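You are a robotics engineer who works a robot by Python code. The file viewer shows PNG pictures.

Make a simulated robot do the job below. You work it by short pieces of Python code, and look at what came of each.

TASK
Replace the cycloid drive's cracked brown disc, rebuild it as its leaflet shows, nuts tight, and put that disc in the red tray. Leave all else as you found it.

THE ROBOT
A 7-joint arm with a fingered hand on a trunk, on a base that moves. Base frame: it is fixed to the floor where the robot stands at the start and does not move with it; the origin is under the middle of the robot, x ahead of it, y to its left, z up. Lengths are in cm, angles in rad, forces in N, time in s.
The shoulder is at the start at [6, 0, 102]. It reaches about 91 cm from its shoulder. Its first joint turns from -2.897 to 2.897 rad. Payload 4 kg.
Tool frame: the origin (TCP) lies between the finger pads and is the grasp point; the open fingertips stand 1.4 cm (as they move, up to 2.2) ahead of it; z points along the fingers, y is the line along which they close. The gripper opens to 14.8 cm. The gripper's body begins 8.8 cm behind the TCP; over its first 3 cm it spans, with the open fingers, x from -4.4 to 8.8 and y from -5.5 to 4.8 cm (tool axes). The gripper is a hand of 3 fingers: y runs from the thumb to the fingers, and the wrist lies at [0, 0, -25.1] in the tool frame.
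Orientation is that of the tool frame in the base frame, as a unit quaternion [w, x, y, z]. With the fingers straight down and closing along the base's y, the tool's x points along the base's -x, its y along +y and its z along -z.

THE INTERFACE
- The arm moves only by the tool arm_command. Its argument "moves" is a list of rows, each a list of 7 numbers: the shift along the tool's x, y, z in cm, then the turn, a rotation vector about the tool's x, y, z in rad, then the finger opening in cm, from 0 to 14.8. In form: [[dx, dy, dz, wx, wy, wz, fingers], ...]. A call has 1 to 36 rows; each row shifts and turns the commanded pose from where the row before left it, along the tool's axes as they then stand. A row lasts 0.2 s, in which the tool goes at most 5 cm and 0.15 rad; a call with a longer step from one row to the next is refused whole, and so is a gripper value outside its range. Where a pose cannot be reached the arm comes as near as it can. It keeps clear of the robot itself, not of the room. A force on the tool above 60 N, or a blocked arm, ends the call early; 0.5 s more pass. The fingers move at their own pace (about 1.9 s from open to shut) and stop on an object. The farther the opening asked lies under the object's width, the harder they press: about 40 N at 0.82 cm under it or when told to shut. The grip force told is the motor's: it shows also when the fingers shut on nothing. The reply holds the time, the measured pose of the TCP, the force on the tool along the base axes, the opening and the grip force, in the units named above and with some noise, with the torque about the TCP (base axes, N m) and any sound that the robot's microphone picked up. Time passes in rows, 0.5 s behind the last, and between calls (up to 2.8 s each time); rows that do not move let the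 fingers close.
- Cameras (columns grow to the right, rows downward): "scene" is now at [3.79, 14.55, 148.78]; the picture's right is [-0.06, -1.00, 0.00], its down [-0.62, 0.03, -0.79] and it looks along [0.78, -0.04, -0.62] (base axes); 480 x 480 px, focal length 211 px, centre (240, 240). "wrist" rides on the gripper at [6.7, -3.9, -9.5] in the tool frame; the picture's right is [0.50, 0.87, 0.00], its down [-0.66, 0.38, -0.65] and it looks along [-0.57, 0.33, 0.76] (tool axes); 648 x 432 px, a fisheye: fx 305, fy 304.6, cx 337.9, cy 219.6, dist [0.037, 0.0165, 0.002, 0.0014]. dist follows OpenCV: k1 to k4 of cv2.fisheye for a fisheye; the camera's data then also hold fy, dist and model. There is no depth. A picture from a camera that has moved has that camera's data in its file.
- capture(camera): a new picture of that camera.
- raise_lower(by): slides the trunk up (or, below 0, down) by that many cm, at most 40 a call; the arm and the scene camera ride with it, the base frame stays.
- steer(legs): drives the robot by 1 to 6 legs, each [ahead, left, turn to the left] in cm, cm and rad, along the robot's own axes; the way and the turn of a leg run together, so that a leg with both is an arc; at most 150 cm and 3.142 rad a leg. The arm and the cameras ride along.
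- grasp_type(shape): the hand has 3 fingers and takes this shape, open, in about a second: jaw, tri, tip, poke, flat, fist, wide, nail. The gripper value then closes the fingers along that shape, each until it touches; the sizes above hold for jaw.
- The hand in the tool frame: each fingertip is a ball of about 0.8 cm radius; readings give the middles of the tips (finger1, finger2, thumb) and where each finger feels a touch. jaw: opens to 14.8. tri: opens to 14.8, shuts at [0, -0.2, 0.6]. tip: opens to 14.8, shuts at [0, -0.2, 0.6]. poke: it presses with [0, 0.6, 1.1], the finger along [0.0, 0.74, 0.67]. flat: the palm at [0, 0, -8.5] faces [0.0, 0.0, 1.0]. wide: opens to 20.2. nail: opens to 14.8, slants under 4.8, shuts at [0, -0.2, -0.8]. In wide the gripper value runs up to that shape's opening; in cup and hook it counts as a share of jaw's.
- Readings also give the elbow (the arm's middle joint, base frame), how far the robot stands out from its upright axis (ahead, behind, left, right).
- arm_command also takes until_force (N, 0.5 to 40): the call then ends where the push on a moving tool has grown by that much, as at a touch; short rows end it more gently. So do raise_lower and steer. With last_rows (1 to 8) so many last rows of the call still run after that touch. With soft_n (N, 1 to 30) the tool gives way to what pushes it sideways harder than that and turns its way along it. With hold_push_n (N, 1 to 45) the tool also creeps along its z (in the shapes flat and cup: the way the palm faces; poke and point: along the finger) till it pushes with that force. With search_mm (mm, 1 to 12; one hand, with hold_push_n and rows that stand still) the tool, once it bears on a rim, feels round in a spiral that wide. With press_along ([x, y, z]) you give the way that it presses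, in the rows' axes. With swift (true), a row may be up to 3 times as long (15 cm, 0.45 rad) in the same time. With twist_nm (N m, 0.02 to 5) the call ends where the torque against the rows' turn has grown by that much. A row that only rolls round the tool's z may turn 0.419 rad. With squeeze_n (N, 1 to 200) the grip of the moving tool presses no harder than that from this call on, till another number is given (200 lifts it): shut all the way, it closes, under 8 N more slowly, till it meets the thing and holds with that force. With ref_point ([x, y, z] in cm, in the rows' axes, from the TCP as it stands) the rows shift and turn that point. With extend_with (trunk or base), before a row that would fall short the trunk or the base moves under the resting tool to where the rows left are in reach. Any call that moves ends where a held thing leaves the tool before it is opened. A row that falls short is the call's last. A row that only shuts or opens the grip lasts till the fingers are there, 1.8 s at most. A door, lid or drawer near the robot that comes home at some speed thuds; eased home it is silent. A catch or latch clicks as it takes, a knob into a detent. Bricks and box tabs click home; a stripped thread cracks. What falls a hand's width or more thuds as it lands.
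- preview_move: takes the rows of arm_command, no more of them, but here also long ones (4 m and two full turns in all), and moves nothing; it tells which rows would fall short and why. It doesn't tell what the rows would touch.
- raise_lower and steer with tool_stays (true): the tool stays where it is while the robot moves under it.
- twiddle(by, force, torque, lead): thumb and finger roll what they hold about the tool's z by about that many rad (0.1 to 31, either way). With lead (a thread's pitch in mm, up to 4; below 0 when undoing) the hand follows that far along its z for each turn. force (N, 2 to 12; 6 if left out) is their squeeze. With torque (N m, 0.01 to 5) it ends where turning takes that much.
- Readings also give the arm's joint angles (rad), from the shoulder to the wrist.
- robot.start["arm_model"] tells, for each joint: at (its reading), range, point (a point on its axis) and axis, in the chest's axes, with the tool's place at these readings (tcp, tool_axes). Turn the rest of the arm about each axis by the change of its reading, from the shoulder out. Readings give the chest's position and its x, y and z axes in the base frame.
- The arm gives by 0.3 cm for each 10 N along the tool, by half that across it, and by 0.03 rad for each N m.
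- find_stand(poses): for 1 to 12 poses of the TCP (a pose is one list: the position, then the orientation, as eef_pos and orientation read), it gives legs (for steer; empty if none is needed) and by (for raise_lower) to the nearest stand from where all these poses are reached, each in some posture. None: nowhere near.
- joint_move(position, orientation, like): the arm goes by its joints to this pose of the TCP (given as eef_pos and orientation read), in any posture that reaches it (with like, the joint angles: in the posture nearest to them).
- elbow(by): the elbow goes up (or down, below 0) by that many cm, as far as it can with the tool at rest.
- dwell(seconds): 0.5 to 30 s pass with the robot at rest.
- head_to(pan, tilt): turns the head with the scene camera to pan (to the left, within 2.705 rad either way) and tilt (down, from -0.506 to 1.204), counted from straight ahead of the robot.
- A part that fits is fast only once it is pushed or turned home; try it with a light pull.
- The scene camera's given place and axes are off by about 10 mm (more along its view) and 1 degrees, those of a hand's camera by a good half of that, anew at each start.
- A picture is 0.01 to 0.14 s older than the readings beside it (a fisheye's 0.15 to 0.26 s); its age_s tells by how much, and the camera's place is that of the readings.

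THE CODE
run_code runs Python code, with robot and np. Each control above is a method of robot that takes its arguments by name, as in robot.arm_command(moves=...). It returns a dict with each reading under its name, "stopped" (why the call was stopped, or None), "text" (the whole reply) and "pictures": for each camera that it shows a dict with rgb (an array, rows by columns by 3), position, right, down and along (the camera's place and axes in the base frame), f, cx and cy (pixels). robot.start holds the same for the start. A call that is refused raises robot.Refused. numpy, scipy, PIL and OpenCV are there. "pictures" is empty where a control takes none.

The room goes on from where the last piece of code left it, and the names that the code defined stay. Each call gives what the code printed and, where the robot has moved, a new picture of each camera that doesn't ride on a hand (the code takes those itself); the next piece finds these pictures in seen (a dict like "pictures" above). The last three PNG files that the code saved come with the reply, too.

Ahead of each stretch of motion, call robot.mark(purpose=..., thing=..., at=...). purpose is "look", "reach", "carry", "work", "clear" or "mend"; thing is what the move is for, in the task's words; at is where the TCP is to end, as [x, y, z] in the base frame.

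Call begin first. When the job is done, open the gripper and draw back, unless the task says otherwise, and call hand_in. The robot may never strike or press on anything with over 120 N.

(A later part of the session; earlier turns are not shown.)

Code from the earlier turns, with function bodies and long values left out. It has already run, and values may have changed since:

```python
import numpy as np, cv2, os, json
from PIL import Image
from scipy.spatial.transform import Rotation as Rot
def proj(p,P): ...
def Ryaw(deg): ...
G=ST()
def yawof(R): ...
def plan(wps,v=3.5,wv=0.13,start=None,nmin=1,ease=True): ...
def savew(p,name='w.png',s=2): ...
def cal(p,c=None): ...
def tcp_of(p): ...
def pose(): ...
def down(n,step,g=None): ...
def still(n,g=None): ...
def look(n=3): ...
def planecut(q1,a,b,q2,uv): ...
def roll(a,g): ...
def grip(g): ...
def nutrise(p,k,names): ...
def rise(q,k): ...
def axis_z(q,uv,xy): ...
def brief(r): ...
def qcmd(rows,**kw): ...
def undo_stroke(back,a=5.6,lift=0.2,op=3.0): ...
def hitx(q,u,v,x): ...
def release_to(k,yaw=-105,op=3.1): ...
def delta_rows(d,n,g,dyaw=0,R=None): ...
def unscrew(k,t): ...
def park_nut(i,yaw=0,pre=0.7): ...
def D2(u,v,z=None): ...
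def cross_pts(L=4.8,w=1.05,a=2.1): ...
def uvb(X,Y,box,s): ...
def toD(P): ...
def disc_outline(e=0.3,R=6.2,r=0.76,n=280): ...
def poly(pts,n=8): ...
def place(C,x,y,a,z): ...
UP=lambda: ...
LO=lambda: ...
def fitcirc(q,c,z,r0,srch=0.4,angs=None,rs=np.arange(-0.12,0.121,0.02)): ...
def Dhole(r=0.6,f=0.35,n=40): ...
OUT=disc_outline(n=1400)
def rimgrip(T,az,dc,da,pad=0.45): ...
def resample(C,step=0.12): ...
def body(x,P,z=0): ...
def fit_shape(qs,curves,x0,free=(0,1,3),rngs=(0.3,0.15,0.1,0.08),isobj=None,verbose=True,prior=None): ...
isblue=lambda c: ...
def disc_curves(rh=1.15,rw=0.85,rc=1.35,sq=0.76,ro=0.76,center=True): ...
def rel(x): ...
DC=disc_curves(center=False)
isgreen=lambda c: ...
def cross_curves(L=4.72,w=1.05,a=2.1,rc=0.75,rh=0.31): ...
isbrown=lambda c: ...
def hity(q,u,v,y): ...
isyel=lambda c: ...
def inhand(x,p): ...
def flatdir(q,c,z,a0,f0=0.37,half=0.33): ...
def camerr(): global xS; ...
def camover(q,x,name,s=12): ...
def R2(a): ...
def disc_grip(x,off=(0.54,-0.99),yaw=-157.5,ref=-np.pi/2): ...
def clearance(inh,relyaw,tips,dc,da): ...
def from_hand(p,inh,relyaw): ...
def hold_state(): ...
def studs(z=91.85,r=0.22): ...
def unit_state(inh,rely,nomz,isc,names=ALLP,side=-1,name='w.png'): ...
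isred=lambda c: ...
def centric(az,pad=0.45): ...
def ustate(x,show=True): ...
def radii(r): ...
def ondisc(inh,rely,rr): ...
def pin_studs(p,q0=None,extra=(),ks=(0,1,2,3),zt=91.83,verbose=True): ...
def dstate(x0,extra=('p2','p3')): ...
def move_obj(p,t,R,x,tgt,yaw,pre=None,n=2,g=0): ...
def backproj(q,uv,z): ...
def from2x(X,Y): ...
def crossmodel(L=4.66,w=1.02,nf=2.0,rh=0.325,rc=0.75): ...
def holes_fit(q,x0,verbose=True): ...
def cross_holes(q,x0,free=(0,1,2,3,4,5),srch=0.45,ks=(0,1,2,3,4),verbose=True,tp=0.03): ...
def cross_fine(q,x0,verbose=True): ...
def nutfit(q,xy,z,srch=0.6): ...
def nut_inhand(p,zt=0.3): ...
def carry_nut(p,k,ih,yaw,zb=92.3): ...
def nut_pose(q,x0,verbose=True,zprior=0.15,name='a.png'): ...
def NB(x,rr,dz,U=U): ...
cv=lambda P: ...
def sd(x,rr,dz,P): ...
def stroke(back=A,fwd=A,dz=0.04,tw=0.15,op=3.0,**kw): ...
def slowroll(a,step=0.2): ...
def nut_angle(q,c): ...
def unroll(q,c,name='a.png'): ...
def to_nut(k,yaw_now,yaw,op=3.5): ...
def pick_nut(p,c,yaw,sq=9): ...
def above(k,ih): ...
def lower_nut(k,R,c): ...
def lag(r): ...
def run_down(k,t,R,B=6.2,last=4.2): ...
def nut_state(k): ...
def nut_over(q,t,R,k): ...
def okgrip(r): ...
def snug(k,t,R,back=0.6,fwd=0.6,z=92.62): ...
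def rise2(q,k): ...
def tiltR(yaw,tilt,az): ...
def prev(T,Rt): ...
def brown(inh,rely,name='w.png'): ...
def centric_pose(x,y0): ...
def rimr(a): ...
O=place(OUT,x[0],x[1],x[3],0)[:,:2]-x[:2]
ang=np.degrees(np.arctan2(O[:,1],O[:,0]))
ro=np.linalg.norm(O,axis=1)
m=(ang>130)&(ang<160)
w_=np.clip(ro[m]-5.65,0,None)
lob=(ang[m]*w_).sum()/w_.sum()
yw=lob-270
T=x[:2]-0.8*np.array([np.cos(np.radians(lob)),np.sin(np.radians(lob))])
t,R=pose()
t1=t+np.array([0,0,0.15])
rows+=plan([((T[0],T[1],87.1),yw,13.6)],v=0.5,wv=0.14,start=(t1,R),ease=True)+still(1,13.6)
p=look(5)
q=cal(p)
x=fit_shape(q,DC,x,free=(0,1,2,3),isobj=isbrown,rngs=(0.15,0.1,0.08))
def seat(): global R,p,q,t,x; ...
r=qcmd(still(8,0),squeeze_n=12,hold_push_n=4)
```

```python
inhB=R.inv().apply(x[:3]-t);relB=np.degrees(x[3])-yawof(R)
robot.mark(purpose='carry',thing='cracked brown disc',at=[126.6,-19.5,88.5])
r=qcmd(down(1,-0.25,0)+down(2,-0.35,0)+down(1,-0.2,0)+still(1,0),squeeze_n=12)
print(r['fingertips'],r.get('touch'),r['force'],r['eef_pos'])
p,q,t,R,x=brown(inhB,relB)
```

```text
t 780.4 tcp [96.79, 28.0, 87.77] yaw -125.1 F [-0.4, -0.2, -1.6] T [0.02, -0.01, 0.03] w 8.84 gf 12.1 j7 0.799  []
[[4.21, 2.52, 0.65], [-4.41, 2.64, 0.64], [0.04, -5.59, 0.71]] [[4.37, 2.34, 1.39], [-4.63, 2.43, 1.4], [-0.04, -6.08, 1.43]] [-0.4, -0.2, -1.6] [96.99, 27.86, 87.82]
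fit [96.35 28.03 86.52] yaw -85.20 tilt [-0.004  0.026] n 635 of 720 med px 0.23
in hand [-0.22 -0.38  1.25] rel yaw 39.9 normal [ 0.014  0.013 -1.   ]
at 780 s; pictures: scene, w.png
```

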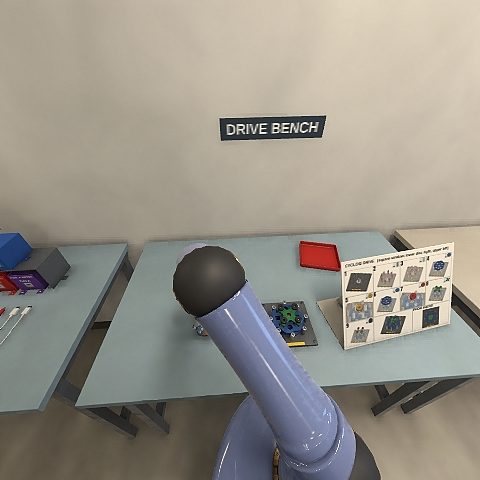

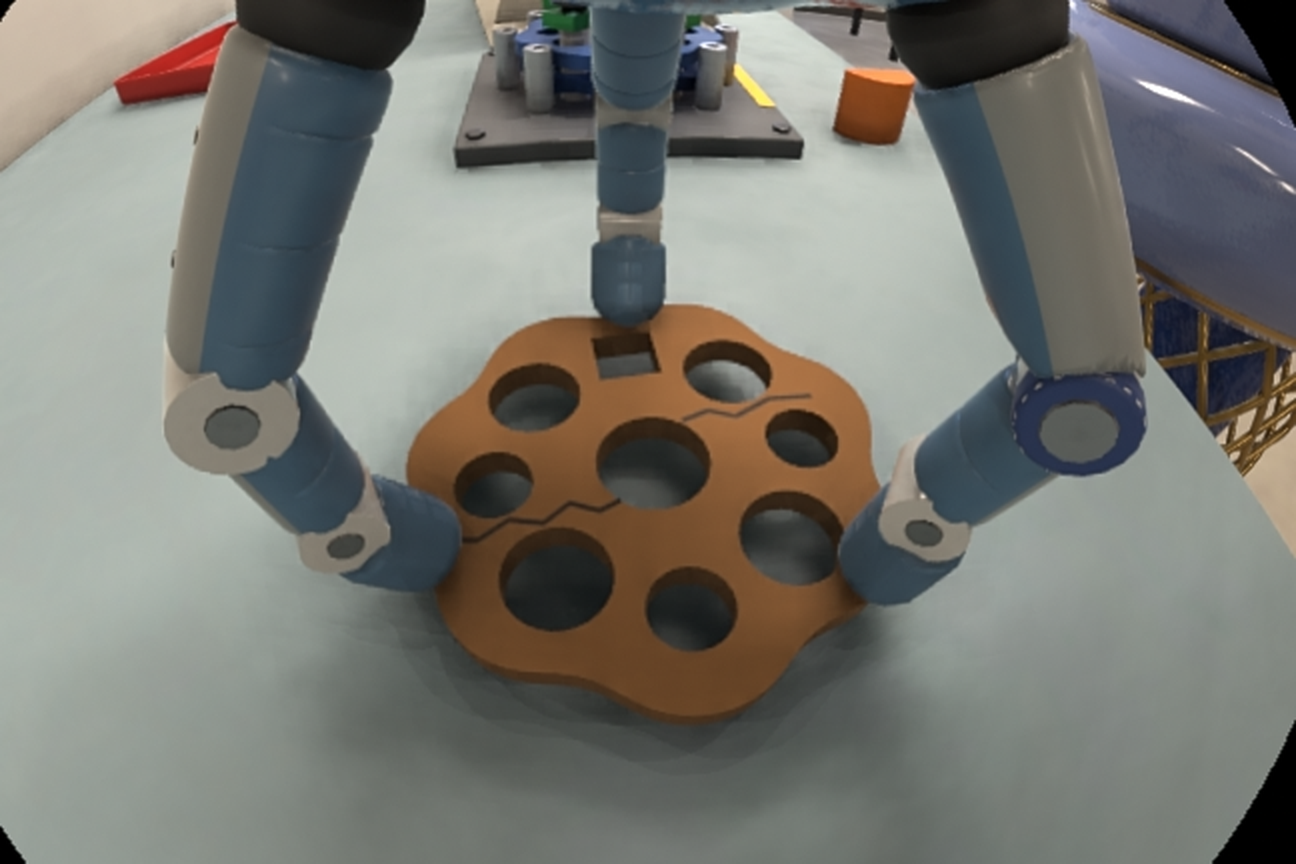

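```python
inhB=R.inv().apply(x[:3]-t);relB=np.degrees(x[3])-yawof(R)
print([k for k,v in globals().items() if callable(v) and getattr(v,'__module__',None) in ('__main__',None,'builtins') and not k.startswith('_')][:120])
print([k for k in vars(G) if not k.startswith('_')])
am=robot.start['arm_model'];print(am)
ss=[robot.capture(camera='scene')['pictures']['scene'] for _ in range(6)]
s=dict(ss[-1]);s['rgb']=np.mean([a['rgb'] for a in ss],0).astype(np.uint8)
print({k:v for k,v in s.items() if k!='rgb'})
Image.fromarray(s['rgb'][230:360,290:470]).resize((180*7,130*7),Image.LANCZOS).save('s.png')
```

```text
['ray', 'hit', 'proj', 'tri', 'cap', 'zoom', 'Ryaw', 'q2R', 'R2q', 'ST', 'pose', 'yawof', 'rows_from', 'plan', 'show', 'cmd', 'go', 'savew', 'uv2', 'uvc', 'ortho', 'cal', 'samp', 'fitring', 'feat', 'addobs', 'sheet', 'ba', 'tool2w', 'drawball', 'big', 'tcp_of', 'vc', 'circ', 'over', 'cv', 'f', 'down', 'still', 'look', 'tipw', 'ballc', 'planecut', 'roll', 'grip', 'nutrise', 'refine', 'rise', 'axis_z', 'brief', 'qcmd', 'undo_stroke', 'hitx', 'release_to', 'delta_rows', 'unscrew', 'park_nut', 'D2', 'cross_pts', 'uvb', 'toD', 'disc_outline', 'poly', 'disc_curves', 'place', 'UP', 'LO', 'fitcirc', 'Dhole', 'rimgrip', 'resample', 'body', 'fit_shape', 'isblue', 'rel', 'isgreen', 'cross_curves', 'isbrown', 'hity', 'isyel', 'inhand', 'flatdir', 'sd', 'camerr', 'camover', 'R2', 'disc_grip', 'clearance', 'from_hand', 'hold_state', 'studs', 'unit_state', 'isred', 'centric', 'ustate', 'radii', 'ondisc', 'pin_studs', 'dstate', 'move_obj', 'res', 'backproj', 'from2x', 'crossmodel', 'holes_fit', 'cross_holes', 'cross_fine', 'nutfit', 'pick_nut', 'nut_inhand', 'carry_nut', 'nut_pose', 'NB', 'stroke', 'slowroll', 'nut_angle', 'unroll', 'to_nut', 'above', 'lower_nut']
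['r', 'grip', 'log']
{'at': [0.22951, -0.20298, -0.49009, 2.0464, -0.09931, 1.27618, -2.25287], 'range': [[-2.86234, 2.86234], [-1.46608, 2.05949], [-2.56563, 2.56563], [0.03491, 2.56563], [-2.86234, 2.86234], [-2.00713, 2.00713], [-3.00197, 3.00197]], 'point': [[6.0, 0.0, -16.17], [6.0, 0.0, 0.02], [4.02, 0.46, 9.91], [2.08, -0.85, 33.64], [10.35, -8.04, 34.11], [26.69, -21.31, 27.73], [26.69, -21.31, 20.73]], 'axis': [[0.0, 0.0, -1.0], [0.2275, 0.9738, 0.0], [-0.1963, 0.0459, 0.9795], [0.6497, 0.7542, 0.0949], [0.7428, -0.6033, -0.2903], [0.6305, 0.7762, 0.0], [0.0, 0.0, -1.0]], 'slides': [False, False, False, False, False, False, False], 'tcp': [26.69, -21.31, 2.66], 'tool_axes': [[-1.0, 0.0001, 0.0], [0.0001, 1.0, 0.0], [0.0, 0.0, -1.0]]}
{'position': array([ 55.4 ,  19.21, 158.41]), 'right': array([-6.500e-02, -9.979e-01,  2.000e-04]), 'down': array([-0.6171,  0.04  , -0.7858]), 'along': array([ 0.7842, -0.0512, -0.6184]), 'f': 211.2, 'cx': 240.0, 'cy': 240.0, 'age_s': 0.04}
at 780 s; pictures: s.png
```

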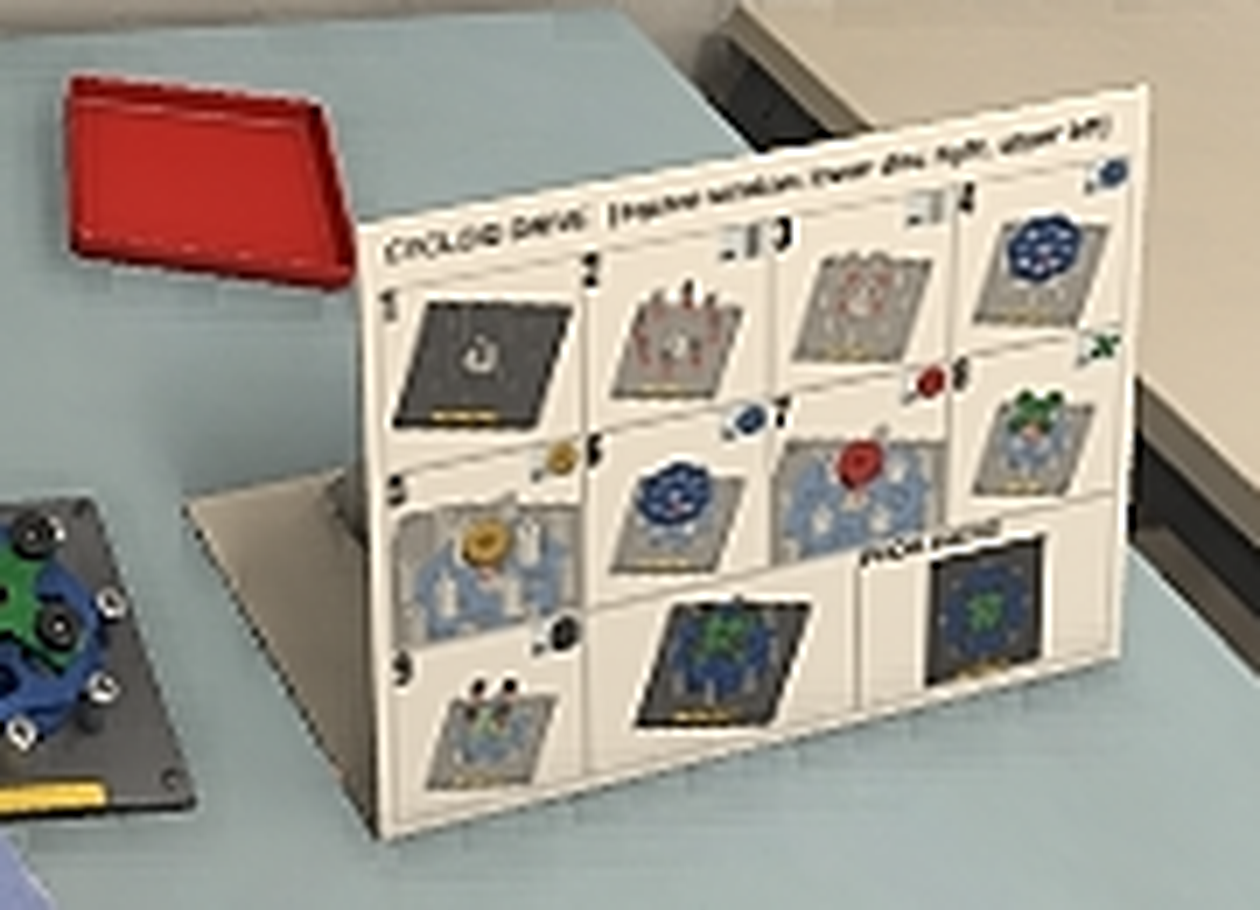

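```python
def sray(X,Y):
    u=290+X/7-0.5;v=230+Y/7-0.5
    d=s['along']+s['right']*(u-s['cx'])/s['f']+s['down']*(v-s['cy'])/s['f'];return d/np.linalg.norm(d)
def shit(X,Y,z):
    d=sray(X,Y);return s['position']+d*(z-s['position'][2])/d[2]
BL=shit(382,838,85.2);BR=shit(1116,657,85.2);print('BL',BL,'BR',BR,'foot',shit(186,504,85.3))
print('plate',shit(193,800,86),shit(88,499,86),'tray',shit(68,243,87.3),shit(70,77,87.3),shit(320,102,87.3))
e=(BR-BL)/np.linalg.norm(BR-BL)
def top(B,X,Y):
    d=sray(X,Y);k=((B-s['position'])@e)/(d@e);return s['position']+k*d
print('TL',top(BL,357,227),'TR',top(BR,1150,84))
# parallelogram solve
A=np.c_[sray(357,227),-sray(1150,84)];k=np.linalg.lstsq(A,BL-BR,rcond=None)[0]
print('TL2',s['position']+k[0]*sray(357,227),'TR2',s['position']+k[1]*sray(1150,84))
def fk(qj,r=None):
    r=r or G.r
    C=np.array(r['chest position']);Ax=np.array(r['chest axes']).T
    P=np.array(am['point'],float);U=np.array(am['axis'],float);tc=np.array(am['tcp'],float);TA=np.array(am['tool_axes'],float)
    for i in range(7):
        Ri=Rot.from_rotvec(U[i]/np.linalg.norm(U[i])*(qj[i]-am['at'][i]))
        P[i+1:]=P[i]+Ri.apply(P[i+1:]-P[i]) if i<6 else P[i+1:]
        if i<6: U[i+1:]=Ri.apply(U[i+1:])
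        tc=P[i]+Ri.apply(tc-P[i]);TA=Ri.apply(TA)
    return C+P@Ax.T,C+Ax@tc,Ax@TA.T
P_,tc_,TA_=fk(G.r['joint angles']);print(np.round(P_,1),tc_,G.r['elbow'],G.r['joint angles'])
```

```text
BL [ 86.34164097 -18.10367713  85.2       ] BR [ 92.96455598 -61.43152645  85.2       ] foot [105.54908652 -15.22274446  85.3       ]
plate [88.36055769 -9.31485394 86.        ] [105.77284423  -9.33968161  86.        ] tray [125.18384596 -13.55229255  87.3       ] [143.04601409 -18.88292736  87.3       ] [138.80683487 -36.95291555  87.3       ]
TL [101.59564628 -15.77201326 111.49740802] TR [108.10975034 -59.11649497 112.36206621]
TL2 [100.53975196 -14.97242905 112.56968957] TR2 [107.52019262 -58.24041437 112.87711161]
[[ 57.5   4.7  95.5]
 [ 57.5   4.7 111.6]
 [ 61.7   9.6 119.4]
 [ 74.4  22.1 135.4]
 [ 83.2  25.3 129.7]
 [ 97.2  28.  113. ]
 [ 97.2  28.  106. ]] [97.0749698  28.0071395  87.90983687] [74.53, 22.0, 135.55] [-0.873, 0.695, -0.433, 1.831, 0.428, 0.714, 0.799]
at 780 s; pictures: none, as the robot has not moved
```

```python
from scipy.optimize import least_squares
TLc=np.array([98.0,-14.3,113.0]);TRc=np.array([105,-57.,113.])
lo=np.array(am['range'])[:,0];hi=np.array(am['range'])[:,1]
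def swiv(P):
    S,E,W=P[1],P[3],P[5];u=(W-S)/np.linalg.norm(W-S);l=np.cross([0,0,1],u);l/=np.linalg.norm(l);n=np.cross(u,l)
    return np.degrees(np.arctan2((E-S)@l,(E-S)@n))
def ik(pos,Rt,sw,q0):
    def rs(qj):
        P,tc,TA=fk(qj);return np.r_[tc-pos,30*(Rot.from_matrix(TA)*Rt.inv()).as_rotvec(),0.05*(swiv(P)-sw)]
    o=least_squares(rs,np.clip(q0,lo+1e-3,hi-1e-3),bounds=(lo,hi));return o.x,np.linalg.norm(o.fun[:6])
def clear(P):
    L=np.linspace(0,1,40)[:,None];pts=np.r_[P[3]+L*(P[4]-P[3]),P[4]+L*(P[5]-P[4]),P[2]+L*(P[3]-P[2])]
    ed=TLc+np.linspace(0,1,60)[:,None]*(TRc-TLc)
    return np.linalg.norm(pts[:,None]-ed[None],axis=2).min()
print('now swivel',swiv(P_), np.round(TA_,2), np.round(R.as_matrix(),2))
for tl,az in [(16,-19),(20,-19),(17,-35),(20,-35),(19,-45),(22,-45),(22,-55),(25,-55),(26,-65)]:
    Rt=tiltR(-148,tl,az);pos=np.array([126.9,-20.1,85.4+0.65+5.9*np.sin(np.radians(tl))])-Rt.apply(inhB)
    out=[]
    for sw in (-15,0,15):
        qj,e=ik(pos,Rt,sw,[0.3,1.2,0,0.7,0,1.0,0.8]);P,_,_=fk(qj);out.append('%.1f(e%.2f j4 %.2f)'%(clear(P),e,qj[3]))
    print(tl,az,np.round(pos,1),'wrist',np.round(P[5],1),out)
print([ (round(r['clock']),r['eef_pos'],round(swiv(fk(r['joint angles'],r)[0])),r['chest position'][2],r['joint angles'][3]) for r in G.log if r['eef_pos'][0]>116][::4])
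```

```text
now swivel 15.613563138958785 [[ 0.57  0.82 -0.01]
 [ 0.82 -0.57  0.  ]
 [-0.   -0.   -1.  ]] [[ 0.57  0.82 -0.01]
 [ 0.82 -0.57  0.  ]
 [-0.   -0.01 -1.  ]]
16 -19 [126.9 -20.2  89. ] wrist [120.  -17.8 113. ] ['3.9(e0.35 j4 0.22)', '4.5(e0.35 j4 0.22)', '4.9(e0.35 j4 0.22)']
20 -19 [126.9 -20.2  89.4] wrist [118.7 -17.4 112.9] ['6.3(e0.00 j4 0.62)', '7.2(e0.00 j4 0.62)', '8.1(e0.00 j4 0.62)']
17 -35 [127.  -20.1  89.1] wrist [120.7 -15.8 113. ] ['5.2(e0.24 j4 0.22)', '5.8(e0.24 j4 0.22)', '6.2(e0.24 j4 0.22)']
20 -35 [126.9 -20.   89.4] wrist [119.9 -15.1 112.9] ['6.9(e0.00 j4 0.56)', '8.0(e0.00 j4 0.56)', '9.0(e0.00 j4 0.56)']
19 -45 [127.  -20.   89.3] wrist [121.2 -14.2 113. ] ['6.3(e0.04 j4 0.22)', '6.8(e0.04 j4 0.22)', '7.3(e0.04 j4 0.22)']
22 -45 [126.9 -19.9  89.6] wrist [120.3 -13.3 112.8] ['7.8(e0.00 j4 0.58)', '9.1(e0.00 j4 0.58)', '10.2(e0.00 j4 0.58)']
22 -55 [127.  -19.9  89.6] wrist [121.6 -12.2 112.8] ['7.7(e0.00 j4 0.34)', '8.6(e0.00 j4 0.34)', '9.4(e0.00 j4 0.34)']
25 -55 [127.  -19.8  89.8] wrist [120.9 -11.2 112.6] ['8.8(e0.00 j4 0.58)', '10.2(e0.00 j4 0.58)', '11.5(e0.00 j4 0.58)']
26 -65 [127.  -19.8  89.9] wrist [122.3  -9.8 112.4] ['9.2(e0.06 j4 0.22)', '9.7(e0.06 j4 0.22)', '10.2(e0.06 j4 0.22)']
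[(309, [120.43, 0.72, 90.85], -12, 111.73, 0.841), (335, [118.17, 2.35, 88.53], -18, 111.73, 1.052), (344, [119.07, 3.22, 90.2], -15, 111.73, 0.981), (354, [118.96, 3.02, 87.85], -15, 111.79, 1.002)]
at 780 s; pictures: none, as the robot has not moved
```

```python
def toolray(X,Y):
    a=backproj(q,from2x(X,Y),80.0);a=np.array(a,float).ravel()
    if len(a)==2: a=np.r_[a,80.0]
    c=np.array(q['position'],float);return R.inv().apply(c-t),R.inv().apply((a-c)/np.linalg.norm(a-c))
def onplane(X,Y,azd,off):
    c,d=toolray(X,Y);u=np.array([np.cos(np.radians(azd)),np.sin(np.radians(azd)),0]);n=np.cross([0,0,1],u)
    n=n*np.sign(n@c);k=(off-n@c)/(n@d);P=c+k*d;return np.round([P@u,P[2]],2)
for nm,azd,pts in (('f1',30,[(346,546),(232,427)]),('th',-90,[(922,532),(1078,430)])):
    print(nm,[onplane(X,Y,azd,1.0) for X,Y in pts])
print('f1 back',[onplane(X,Y,30,0) for X,Y in [(410,590),(350,580),(305,555),(240,480),(170,440)]])
print('th back',[onplane(X,Y,-90,0) for X,Y in [(885,603),(950,580),(970,540),(1050,480),(1143,440)]])
```

```text
f1 [array([ 6.  , -1.53]), array([ 6.4 , -4.68])]
th [array([ 5.76, -1.75]), array([ 6.71, -4.85])]
f1 back [array([5.66, 2.28]), array([6.6 , 0.95]), array([ 7.01, -0.41]), array([ 7.1 , -2.82]), array([ 7.61, -4.09])]
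th back [array([6.41, 2.31]), array([7.17, 0.52]), array([ 6.92, -0.86]), array([ 7.34, -2.98]), array([ 8.1 , -4.43])]
at 780 s; pictures: none, as the robot has not moved
```

```python
TR4=np.array([(121.7,-11.8),(137.6,-15.7),(133.8,-32.3),(118.4,-28.6)])
def tray_clear(pts,rad,TR4=TR4,rimz=87.3,wall=0.4):
    best=9
    cen=TR4.mean(0)
    for i in range(4):
        a,b=TR4[i],TR4[(i+1)%4];u=(b-a)/np.linalg.norm(b-a);n=np.array([-u[1],u[0]]);n*=np.sign((cen-a)@n)
        h=(pts[:,:2]-a)@n-wall;dz=np.clip(pts[:,2]-rimz,0,None)
        hh=np.where(h>0,h,np.where(h<-wall,-h-wall,0))
        d=np.hypot(hh,dz);d=np.where((h<0)&(dz==0),h,d)
        best=min(best,(d-rad).min())
    return best
def hand_pts(pos,Rt,opn=0.0):
    pts=[];rad=[]
    for azd,rt in ((30,4.95),(150,5.1),(-90,5.6)):
        u=np.array([np.cos(np.radians(azd)),np.sin(np.radians(azd)),0]);ch=[(rt+0.2+opn,0.6,0.9),(6.0+opn*0.6,-1.6,1.1),(6.6+opn*0.3,-4.7,1.35)]
        for A,B in zip(ch[:-1],ch[1:]):
            for k in np.linspace(0,1,6):
                c=np.array(A)*(1-k)+np.array(B)*k;pts.append(u*c[0]+[0,0,c[1]]);rad.append(c[2])
    return pos+Rt.apply(np.array(pts)),np.array(rad)
def disc_pts(pos,Rt):
    Rb=Rt*Ryaw(0).inv()*Rot.from_euler('z',relB,degrees=True)
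    O=place(OUT,0,0,0,0)[::6,:2];return pos+Rt.apply(inhB)+Rb.apply(np.c_[O,np.full(len(O),-0.65)])
def place_pose(c,yaw,tl,az,gap=0.0,floor=85.35):
    Rt=tiltR(yaw,tl,az);pos=np.r_[c,88.]-Rt.apply(inhB);pos[2]+=floor+gap-disc_pts(pos,Rt)[:,2].min();return pos,Rt
for c,tl,az in [((127.1,-20.4),22,-45),((127.3,-20.7),23,-45),((127.3,-20.7),25,-52)]:
    for yaw in (-110,-125,-135,-148,-160,-175):
        pos,Rt=place_pose(np.array(c),yaw,tl,az)
        hp,hr=hand_pts(pos,Rt,0.4);dp=disc_pts(pos,Rt)
        qj,e=ik(pos,Rt,12,[0.3,1.2,0,0.7,0,1.0,0.8]);P,_,_=fk(qj)
        print(c,tl,az,yaw,np.round(pos,1),'fing %.2f disc %.2f tipz %.2f arm %.1f e%.2f'%(tray_clear(hp,hr),tray_clear(dp,0),(hp[:,2]-hr).min(),clear(P),e),np.round(qj,2))
```

```text
(127.1, -20.4) 22 -45 -110 [127.2 -20.   89.2] fing -0.31 disc 1.30 tipz 85.67 arm 9.7 e0.00 [ 0.21  1.3  -0.22  0.54  0.02  0.97  0.09]
(127.1, -20.4) 22 -45 -125 [127.2 -20.1  89.4] fing 0.10 disc 1.38 tipz 85.62 arm 9.6 e0.00 [ 0.22  1.3  -0.22  0.54  0.02  0.98  0.35]
(127.1, -20.4) 22 -45 -135 [127.2 -20.2  89.4] fing 0.59 disc 1.22 tipz 85.62 arm 9.6 e0.00 [ 0.22  1.3  -0.22  0.53  0.02  0.98  0.53]
(127.1, -20.4) 22 -45 -148 [127.1 -20.2  89.4] fing 1.29 disc 1.16 tipz 85.67 arm 9.5 e0.00 [ 0.22  1.3  -0.22  0.54  0.02  0.98  0.75]
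(127.1, -20.4) 22 -45 -160 [127.1 -20.3  89.3] fing 0.58 disc 1.27 tipz 85.75 arm 9.5 e0.00 [ 0.22  1.3  -0.22  0.54  0.02  0.97  0.96]
(127.1, -20.4) 22 -45 -175 [127.  -20.4  89.4] fing 0.10 disc 1.42 tipz 86.15 arm 9.5 e0.00 [ 0.22  1.29 -0.22  0.55  0.02  0.97  1.22]
(127.3, -20.7) 23 -45 -110 [127.4 -20.3  89.3] fing -0.11 disc 1.55 tipz 85.66 arm 9.7 e0.00 [ 0.21  1.29 -0.22  0.56  0.01  0.95  0.1 ]
(127.3, -20.7) 23 -45 -125 [127.4 -20.4  89.4] fing 0.34 disc 1.65 tipz 85.61 arm 9.7 e0.00 [ 0.21  1.29 -0.22  0.55  0.01  0.95  0.36]
(127.3, -20.7) 23 -45 -135 [127.4 -20.4  89.5] fing 0.81 disc 1.48 tipz 85.61 arm 9.6 e0.00 [ 0.22  1.29 -0.22  0.55  0.01  0.95  0.53]
(127.3, -20.7) 23 -45 -148 [127.3 -20.5  89.5] fing 1.50 disc 1.42 tipz 85.66 arm 9.6 e0.00 [ 0.22  1.29 -0.22  0.55  0.01  0.95  0.76]
(127.3, -20.7) 23 -45 -160 [127.3 -20.6  89.4] fing 0.81 disc 1.53 tipz 85.75 arm 9.5 e0.00 [ 0.22  1.29 -0.22  0.56  0.01  0.95  0.97]
(127.3, -20.7) 23 -45 -175 [127.2 -20.7  89.5] fing 0.33 disc 1.68 tipz 86.17 arm 9.6 e0.00 [ 0.22  1.28 -0.22  0.57  0.01  0.94  1.23]
(127.3, -20.7) 25 -52 -110 [127.4 -20.2  89.5] fing -0.01 disc 1.64 tipz 85.84 arm 10.6 e0.00 [ 0.19  1.3  -0.22  0.56 -0.08  0.95  0.16]
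(127.3, -20.7) 25 -52 -125 [127.4 -20.3  89.5] fing 0.35 disc 1.78 tipz 85.60 arm 10.5 e0.00 [ 0.19  1.3  -0.22  0.55 -0.08  0.96  0.42]
(127.3, -20.7) 25 -52 -135 [127.4 -20.4  89.6] fing 0.82 disc 1.61 tipz 85.58 arm 10.5 e0.00 [ 0.19  1.3  -0.22  0.55 -0.07  0.96  0.59]
(127.3, -20.7) 25 -52 -148 [127.3 -20.5  89.7] fing 1.44 disc 1.54 tipz 85.61 arm 10.5 e0.00 [ 0.19  1.29 -0.22  0.55 -0.07  0.96  0.82]
(127.3, -20.7) 25 -52 -160 [127.3 -20.5  89.6] fing 0.76 disc 1.62 tipz 85.68 arm 10.4 e0.00 [ 0.19  1.29 -0.22  0.56 -0.07  0.95  1.03]
(127.3, -20.7) 25 -52 -175 [127.2 -20.6  89.6] fing 0.26 disc 1.81 tipz 85.95 arm 10.4 e0.00 [ 0.19  1.29 -0.22  0.57 -0.07  0.95  1.29]
at 780 s; pictures: none, as the robot has not moved
```

```python
posF,RF=place_pose(np.array([127.0,-20.3]),-148,24,-48);print(posF)
W1=[((103,25.6,88.0),-127,0),((112,17.5,88.2),tiltR(-133,0,-48),0),((118.3,6.5,89.6),tiltR(-141,7,-48),0),((122.6,-6.0,92.6),tiltR(-147,19,-48),0)]
rows1=plan(W1,v=2.0,wv=0.06)+still(1,0);print(len(rows1))
W2=[((125.5,-15,93.0),tiltR(-148,23.5,-48),0),((posF[0],posF[1],92.0),RF,0),((posF[0],posF[1],posF[2]),RF,0)]
rows2=plan(W2,v=2.0,wv=0.06,start=(np.array(W1[-1][0]),W1[-1][1]))
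print(robot.preview_move(moves=rows1)['text'])
def walk(rows,start):
    P,Rr=start;out=[]
    for r_ in rows:
        P=P+Rr.apply(r_[:3]);Rr=Rr*Rot.from_rotvec(r_[3:6]);out.append((P,Rr))
    return out
qj=np.array(G.r['joint angles'])
for P,Rr in walk(rows1+rows2,pose())[1::2]:
    qj,e=ik(P,Rr,0,qj);A,_,_=fk(qj);dp=disc_pts(P,Rr);hp,hr=hand_pts(P,Rr)
    print(np.round(P,1),'low %.1f'%dp[:,2].min(),'drive %.1f'%np.linalg.norm(np.r_[dp,hp][:,:2]-np.array([103.2,8.7]),axis=1).min(),'arm %.1f e %.2f j4 %.2f'%(clear(A),e,qj[3]))
```

```text
[127.02201384 -20.09755773  89.5702489 ]
25
every row is in reach
fingertips at the last pose, as now bent (base frame): [[127.8, -5.8, 93.2], [120.7, -10.8, 92.8], [120.2, -1.7, 90.4]]
[99.6 27.1 87.9] low 86.0 drive 12.6 arm 39.2 e 0.00 j4 1.76
[103.3  25.5  88. ] low 86.1 drive 10.2 arm 37.4 e 0.00 j4 1.65
[106.5  23.2  88.1] low 86.1 drive 8.3 arm 35.2 e 0.00 j4 1.55
[109.4  20.5  88.1] low 86.2 drive 7.2 arm 32.9 e 0.00 j4 1.46
[112.   17.4  88.2] low 86.2 drive 6.7 arm 30.5 e 0.00 j4 1.37
[114.3  14.2  88.5] low 86.4 drive 6.7 arm 28.4 e 0.00 j4 1.30
[116.3  10.7  88.9] low 86.6 drive 7.2 arm 26.6 e 0.00 j4 1.25
[118.    7.2  89.5] low 86.9 drive 9.0 arm 24.9 e 0.00 j4 1.20
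[119.5   3.6  90.1] low 87.3 drive 11.5 arm 23.2 e 0.00 j4 1.17
[ 1.209e+02 -1.000e-01  9.100e+01] low 87.8 drive 13.5 arm 21.7 e 0.00 j4 1.13
[122.   -3.8  92. ] low 88.4 drive 15.7 arm 20.3 e 0.00 j4 1.11
[122.6  -6.   92.6] low 88.8 drive 17.2 arm 19.5 e 0.00 j4 1.11
[122.9  -6.9  92.7] low 88.9 drive 17.9 arm 19.0 e 0.00 j4 1.10
[124.2 -10.7  93. ] low 88.9 drive 21.0 arm 17.0 e 0.00 j4 1.03
[125.4 -14.6  93. ] low 88.8 drive 24.4 arm 14.9 e 0.00 j4 0.91
[126.5 -18.4  92.7] low 88.5 drive 27.9 arm 12.2 e 0.00 j4 0.73
[127.  -20.1  90.4] low 86.2 drive 29.5 arm 9.9 e 0.00 j4 0.63
at 780 s; pictures: scene
```

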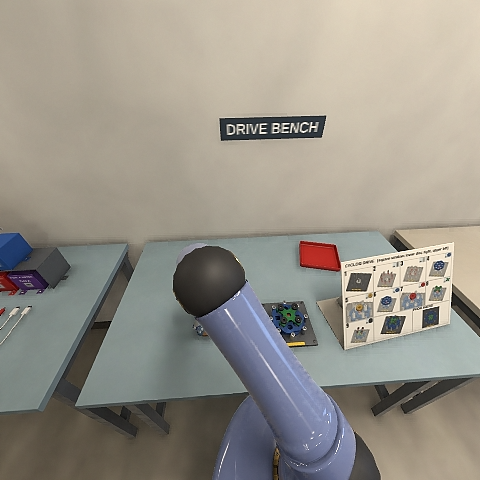

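```python
robot.mark(purpose='carry',thing='cracked brown disc',at=[float(v) for v in posF])
r=qcmd(rows1,squeeze_n=12)
print(r['fingertips'],r.get('touch'),r['force'],r['eef_pos'],r['joint angles'],r['elbow'],r['chest position'])
p,q,t,R,x=brown(inhB,relB)
A,_,_=fk(r['joint angles']);print('swivel',swiv(A),'clear',clear(A))
ss=[robot.capture(camera='scene')['pictures']['scene'] for _ in range(4)]
s=dict(ss[-1]);s['rgb']=np.mean([a['rgb'] for a in ss],0).astype(np.uint8)
Image.fromarray(s['rgb'][190:430,220:470]).resize((250*5,240*5),Image.LANCZOS).save('s.png')
```

```text
t 785.6 tcp [122.73, -6.07, 92.53] yaw -146.2 F [0.0, -1.1, -0.1] T [0.03, 0.01, -0.03] w 8.87 gf 12.2 j7 0.709  []
[[4.17, 2.62, 0.6], [-4.41, 2.64, 0.64], [0.04, -5.59, 0.71]] [[4.47, 2.21, 1.39], [-4.76, 2.32, 1.5], [-0.09, -6.04, 1.4]] [0.0, -1.1, -0.1] [122.76, -5.98, 92.55] [-0.237, 1.042, -0.632, 1.094, 0.405, 0.88, 0.709] [87.53, 9.41, 126.33] [51.54, 4.76, 111.62]
fit [122.66  -6.16  91.19] yaw -107.08 tilt [-0.239 -0.204] n 563 of 720 med px 0.26
in hand [-0.19 -0.4   1.27] rel yaw 39.2 normal [ 0.017  0.013 -1.   ]
swivel 30.79648068393328 clear 21.88114934594819
at 786 s; pictures: scene, w.png, s.png
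```

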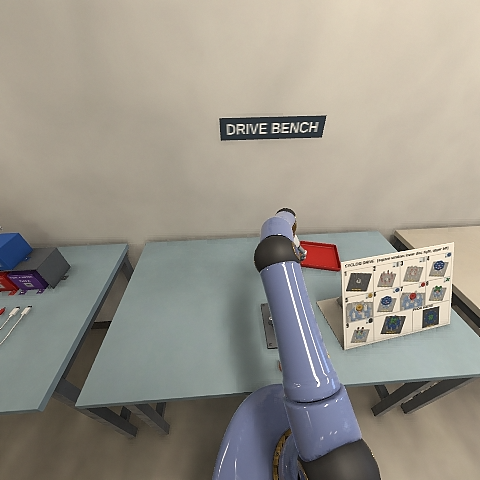

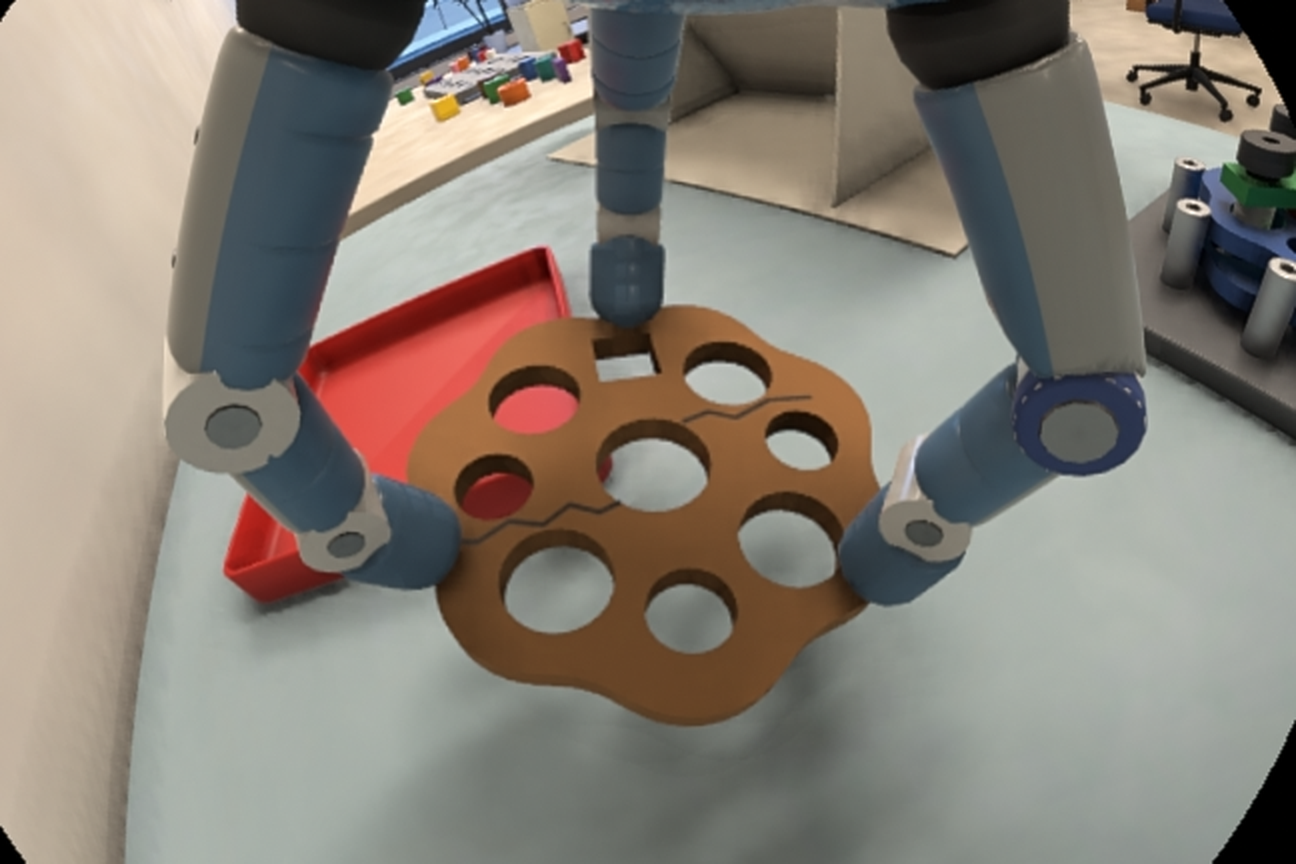

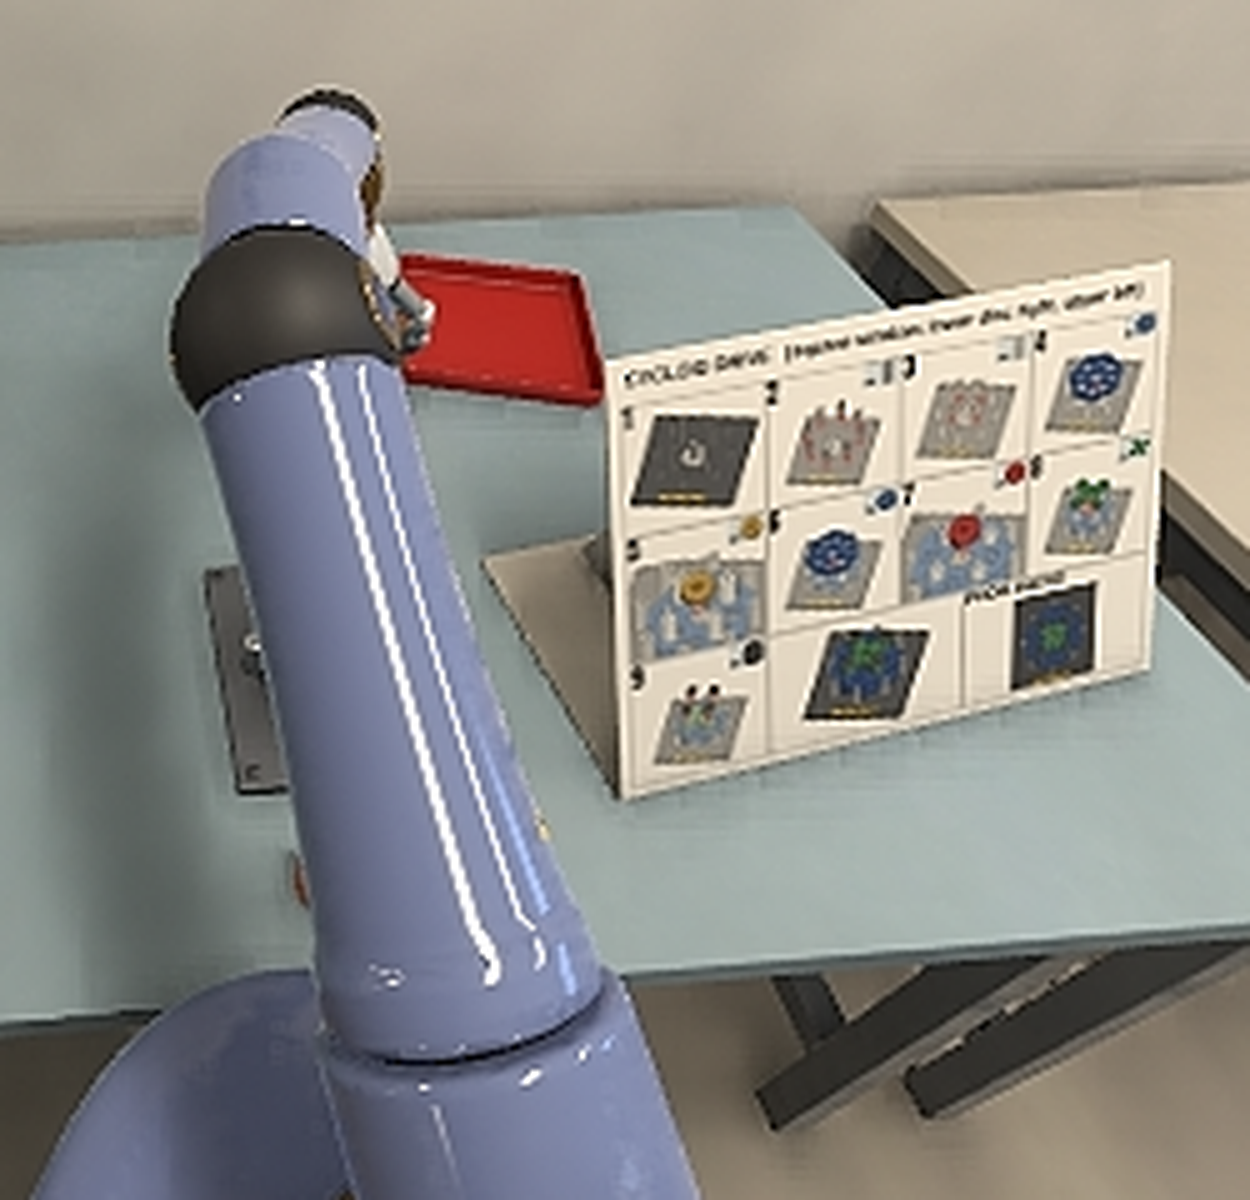

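```python
inhB=R.inv().apply(x[:3]-t)
for nm,X,Y,z in [('near-right',548,247,87.3),('far-left',224,572,87.3),('far-left bottom',263,603,85.0),('foot',957,255,85.2),('foot2',550,157,85.2),('plate',1143,323,86.0)]:
    print(nm,np.round(backproj(q,from2x(X,Y),z),1))
im=Image.fromarray(p['rgb'][::-1,::-1]).resize((1296,864),Image.LANCZOS)
from PIL import ImageDraw
d=ImageDraw.Draw(im)
for i in range(4):
    a,b=TR4[i],TR4[(i+1)%4]
    for k in np.linspace(0,1,30):
        for z,c in ((87.3,'yellow'),(85.0,'cyan')):
            u,v=proj(q,np.r_[a+k*(b-a),z]);X,Y=(647.5-u)*2,(431.5-v)*2;d.ellipse((X-1.5,Y-1.5,X+1.5,Y+1.5),fill=c)
im.crop((150,180,750,680)).resize((1200,1000),Image.LANCZOS).save('w.png')
posF,RF=place_pose(np.array([127.0,-20.3]),-148,23,-46);print(posF)
W2=[((125.3,-14.5,93.0),tiltR(-148,22,-46),0),((posF[0],posF[1],92.2),RF,0),((posF[0],posF[1],posF[2]+1.0),RF,0)]
rows2=plan(W2,v=1.8,wv=0.06);print(len(rows2))
print(robot.preview_move(moves=rows2)['text'])
qj,e=ik(posF,RF,25,np.array(G.r['joint angles']));print(clear(fk(qj)[0]),e,qj)
```

```text
near-right [118.6 -28.9  87.3]
far-left [139.  -16.8  87.3]
far-left bottom [138.7 -16.5  85. ]
foot [103.6 -13.3  85.2]
foot2 [110.2 -54.1  85.2]
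plate [103.4  -3.9  86. ]
[127.00070788 -20.15452344  89.50443201]
11
every row is in reach
fingertips at the last pose, as now bent (base frame): [[132.0, -20.1, 91.5], [124.9, -24.8, 90.9], [124.6, -15.8, 88.0]]
11.082496442567361 2.8692909949184773e-11 [ 0.13737273  1.28530699 -0.4552756   0.61131636  0.26705753  0.93772411
  0.68319357]
at 786 s; pictures: scene, w.png
```

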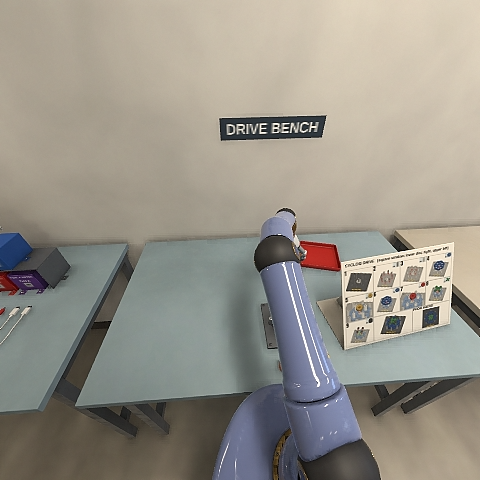

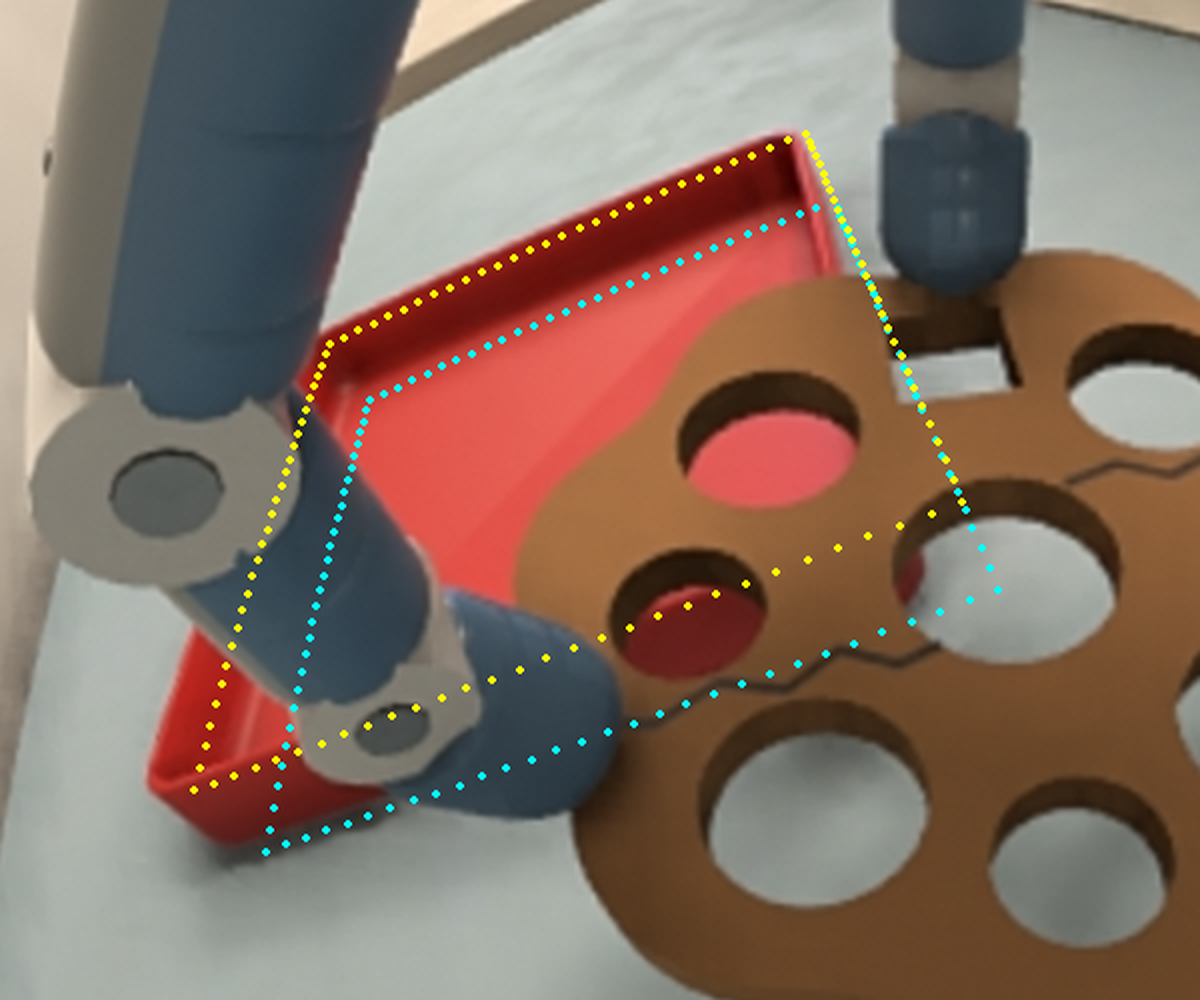

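```python
nl=backproj(q,from2x(611,476),85.2);print(nl)
TR4=np.array([(123.1,-12.6),(139.0,-16.6),(134.6,-33.0),(118.7,-28.9)])
for c,tl,az in [((127.8,-21.0),24,-44),((127.9,-21.1),25,-45),((128.1,-21.3),26,-45)]:
    for yaw in (-144,-148,-152):
        pos,Rt=place_pose(np.array(c),yaw,tl,az)
        hp,hr=hand_pts(pos,Rt,0.4);dp=disc_pts(pos,Rt)
        qj,e=ik(pos,Rt,25,np.array(G.r['joint angles']));P,_,_=fk(qj)
        print(c,tl,az,yaw,np.round(pos,1),'fing %.2f disc %.2f arm %.1f e%.2f j4 %.2f'%(tray_clear(hp,hr,TR4),tray_clear(dp,0,TR4),clear(P),e,qj[3]))
posF,RF=place_pose(np.array([127.9,-21.1]),-149,25,-45);print(posF)
W2=[((125.8,-15,93.1),tiltR(-148,23.5,-46),0),((posF[0],posF[1],92.3),RF,0)]
rows2=plan(W2,v=1.8,wv=0.06)+still(1,0);print(len(rows2))
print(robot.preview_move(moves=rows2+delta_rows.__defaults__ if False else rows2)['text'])
```

```text
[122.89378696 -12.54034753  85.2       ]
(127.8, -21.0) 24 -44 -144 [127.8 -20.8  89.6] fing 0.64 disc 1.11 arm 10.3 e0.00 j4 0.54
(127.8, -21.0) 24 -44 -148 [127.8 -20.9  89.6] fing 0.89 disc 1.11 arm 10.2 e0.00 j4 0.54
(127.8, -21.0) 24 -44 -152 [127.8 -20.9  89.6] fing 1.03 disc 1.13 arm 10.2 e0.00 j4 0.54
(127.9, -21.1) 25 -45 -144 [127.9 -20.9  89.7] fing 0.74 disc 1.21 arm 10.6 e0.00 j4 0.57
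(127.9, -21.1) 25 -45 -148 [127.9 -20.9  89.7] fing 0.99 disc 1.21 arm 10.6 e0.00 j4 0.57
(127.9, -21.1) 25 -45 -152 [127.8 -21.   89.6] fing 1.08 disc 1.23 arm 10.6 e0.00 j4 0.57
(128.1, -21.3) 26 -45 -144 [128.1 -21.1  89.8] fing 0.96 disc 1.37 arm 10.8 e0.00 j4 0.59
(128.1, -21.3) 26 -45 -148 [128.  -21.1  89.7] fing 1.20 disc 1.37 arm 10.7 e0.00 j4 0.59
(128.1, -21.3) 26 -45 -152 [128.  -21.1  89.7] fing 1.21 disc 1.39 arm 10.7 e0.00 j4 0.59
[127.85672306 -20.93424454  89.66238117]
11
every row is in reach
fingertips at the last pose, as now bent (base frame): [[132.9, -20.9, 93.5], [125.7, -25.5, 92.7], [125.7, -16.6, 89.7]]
at 786 s; pictures: scene
```

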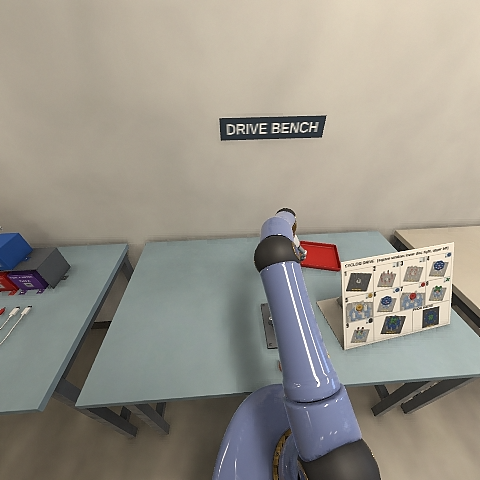

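```python
robot.mark(purpose='carry',thing='cracked brown disc',at=[float(v) for v in posF])
r=qcmd(rows2,squeeze_n=12)
print(r['fingertips'],r.get('touch'),r['force'],r['eef_pos'],r['joint angles'],r['elbow'],r['chest position'])
p,q,t,R,x=brown(inhB,relB)
A,_,_=fk(r['joint angles']);print('swivel',swiv(A),'clear',clear(A))
im=Image.fromarray(p['rgb'][::-1,::-1]).resize((1296,864),Image.LANCZOS)
d=ImageDraw.Draw(im)
for i in range(4):
    a,b=TR4[i],TR4[(i+1)%4]
    for k in np.linspace(0,1,30):
        for z,c in ((87.3,'yellow'),(85.0,'cyan')):
            u,v=proj(q,np.r_[a+k*(b-a),z]);X,Y=(647.5-u)*2,(431.5-v)*2;d.ellipse((X-1.5,Y-1.5,X+1.5,Y+1.5),fill=c)
im.save('w.png')
ss=[robot.capture(camera='scene')['pictures']['scene'] for _ in range(4)]
s=dict(ss[-1]);s['rgb']=np.mean([a['rgb'] for a in ss],0).astype(np.uint8)
Image.fromarray(s['rgb'][190:430,220:470]).resize((250*4,240*4),Image.LANCZOS).save('s.png')
```

```text
t 788.0 tcp [127.79, -20.89, 92.46] yaw -147.7 F [-0.2, -0.2, -0.8] T [0.03, 0.01, -0.01] w 8.87 gf 11.6 j7 0.667  []
[[4.1, 2.57, 0.6], [-4.27, 2.68, 0.58], [0.04, -5.59, 0.71]] [[4.37, 2.2, 1.5], [-4.66, 2.42, 1.48], [-0.1, -6.06, 1.38]] [-0.2, -0.2, -0.8] [127.86, -20.83, 92.41] [0.122, 1.302, -0.606, 0.527, 0.414, 1.0, 0.667] [89.97, -1.5, 117.6] [51.54, 4.76, 111.62]
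fit [127.83 -21.06  91.12] yaw -109.45 tilt [-0.304 -0.28 ] n 601 of 720 med px 0.30
in hand [-0.19 -0.39  1.28] rel yaw 38.2 normal [ 0.019  0.017 -1.   ]
swivel 33.41610866241399 clear 11.683771858086212
at 788 s; pictures: scene, w.png, s.png
```

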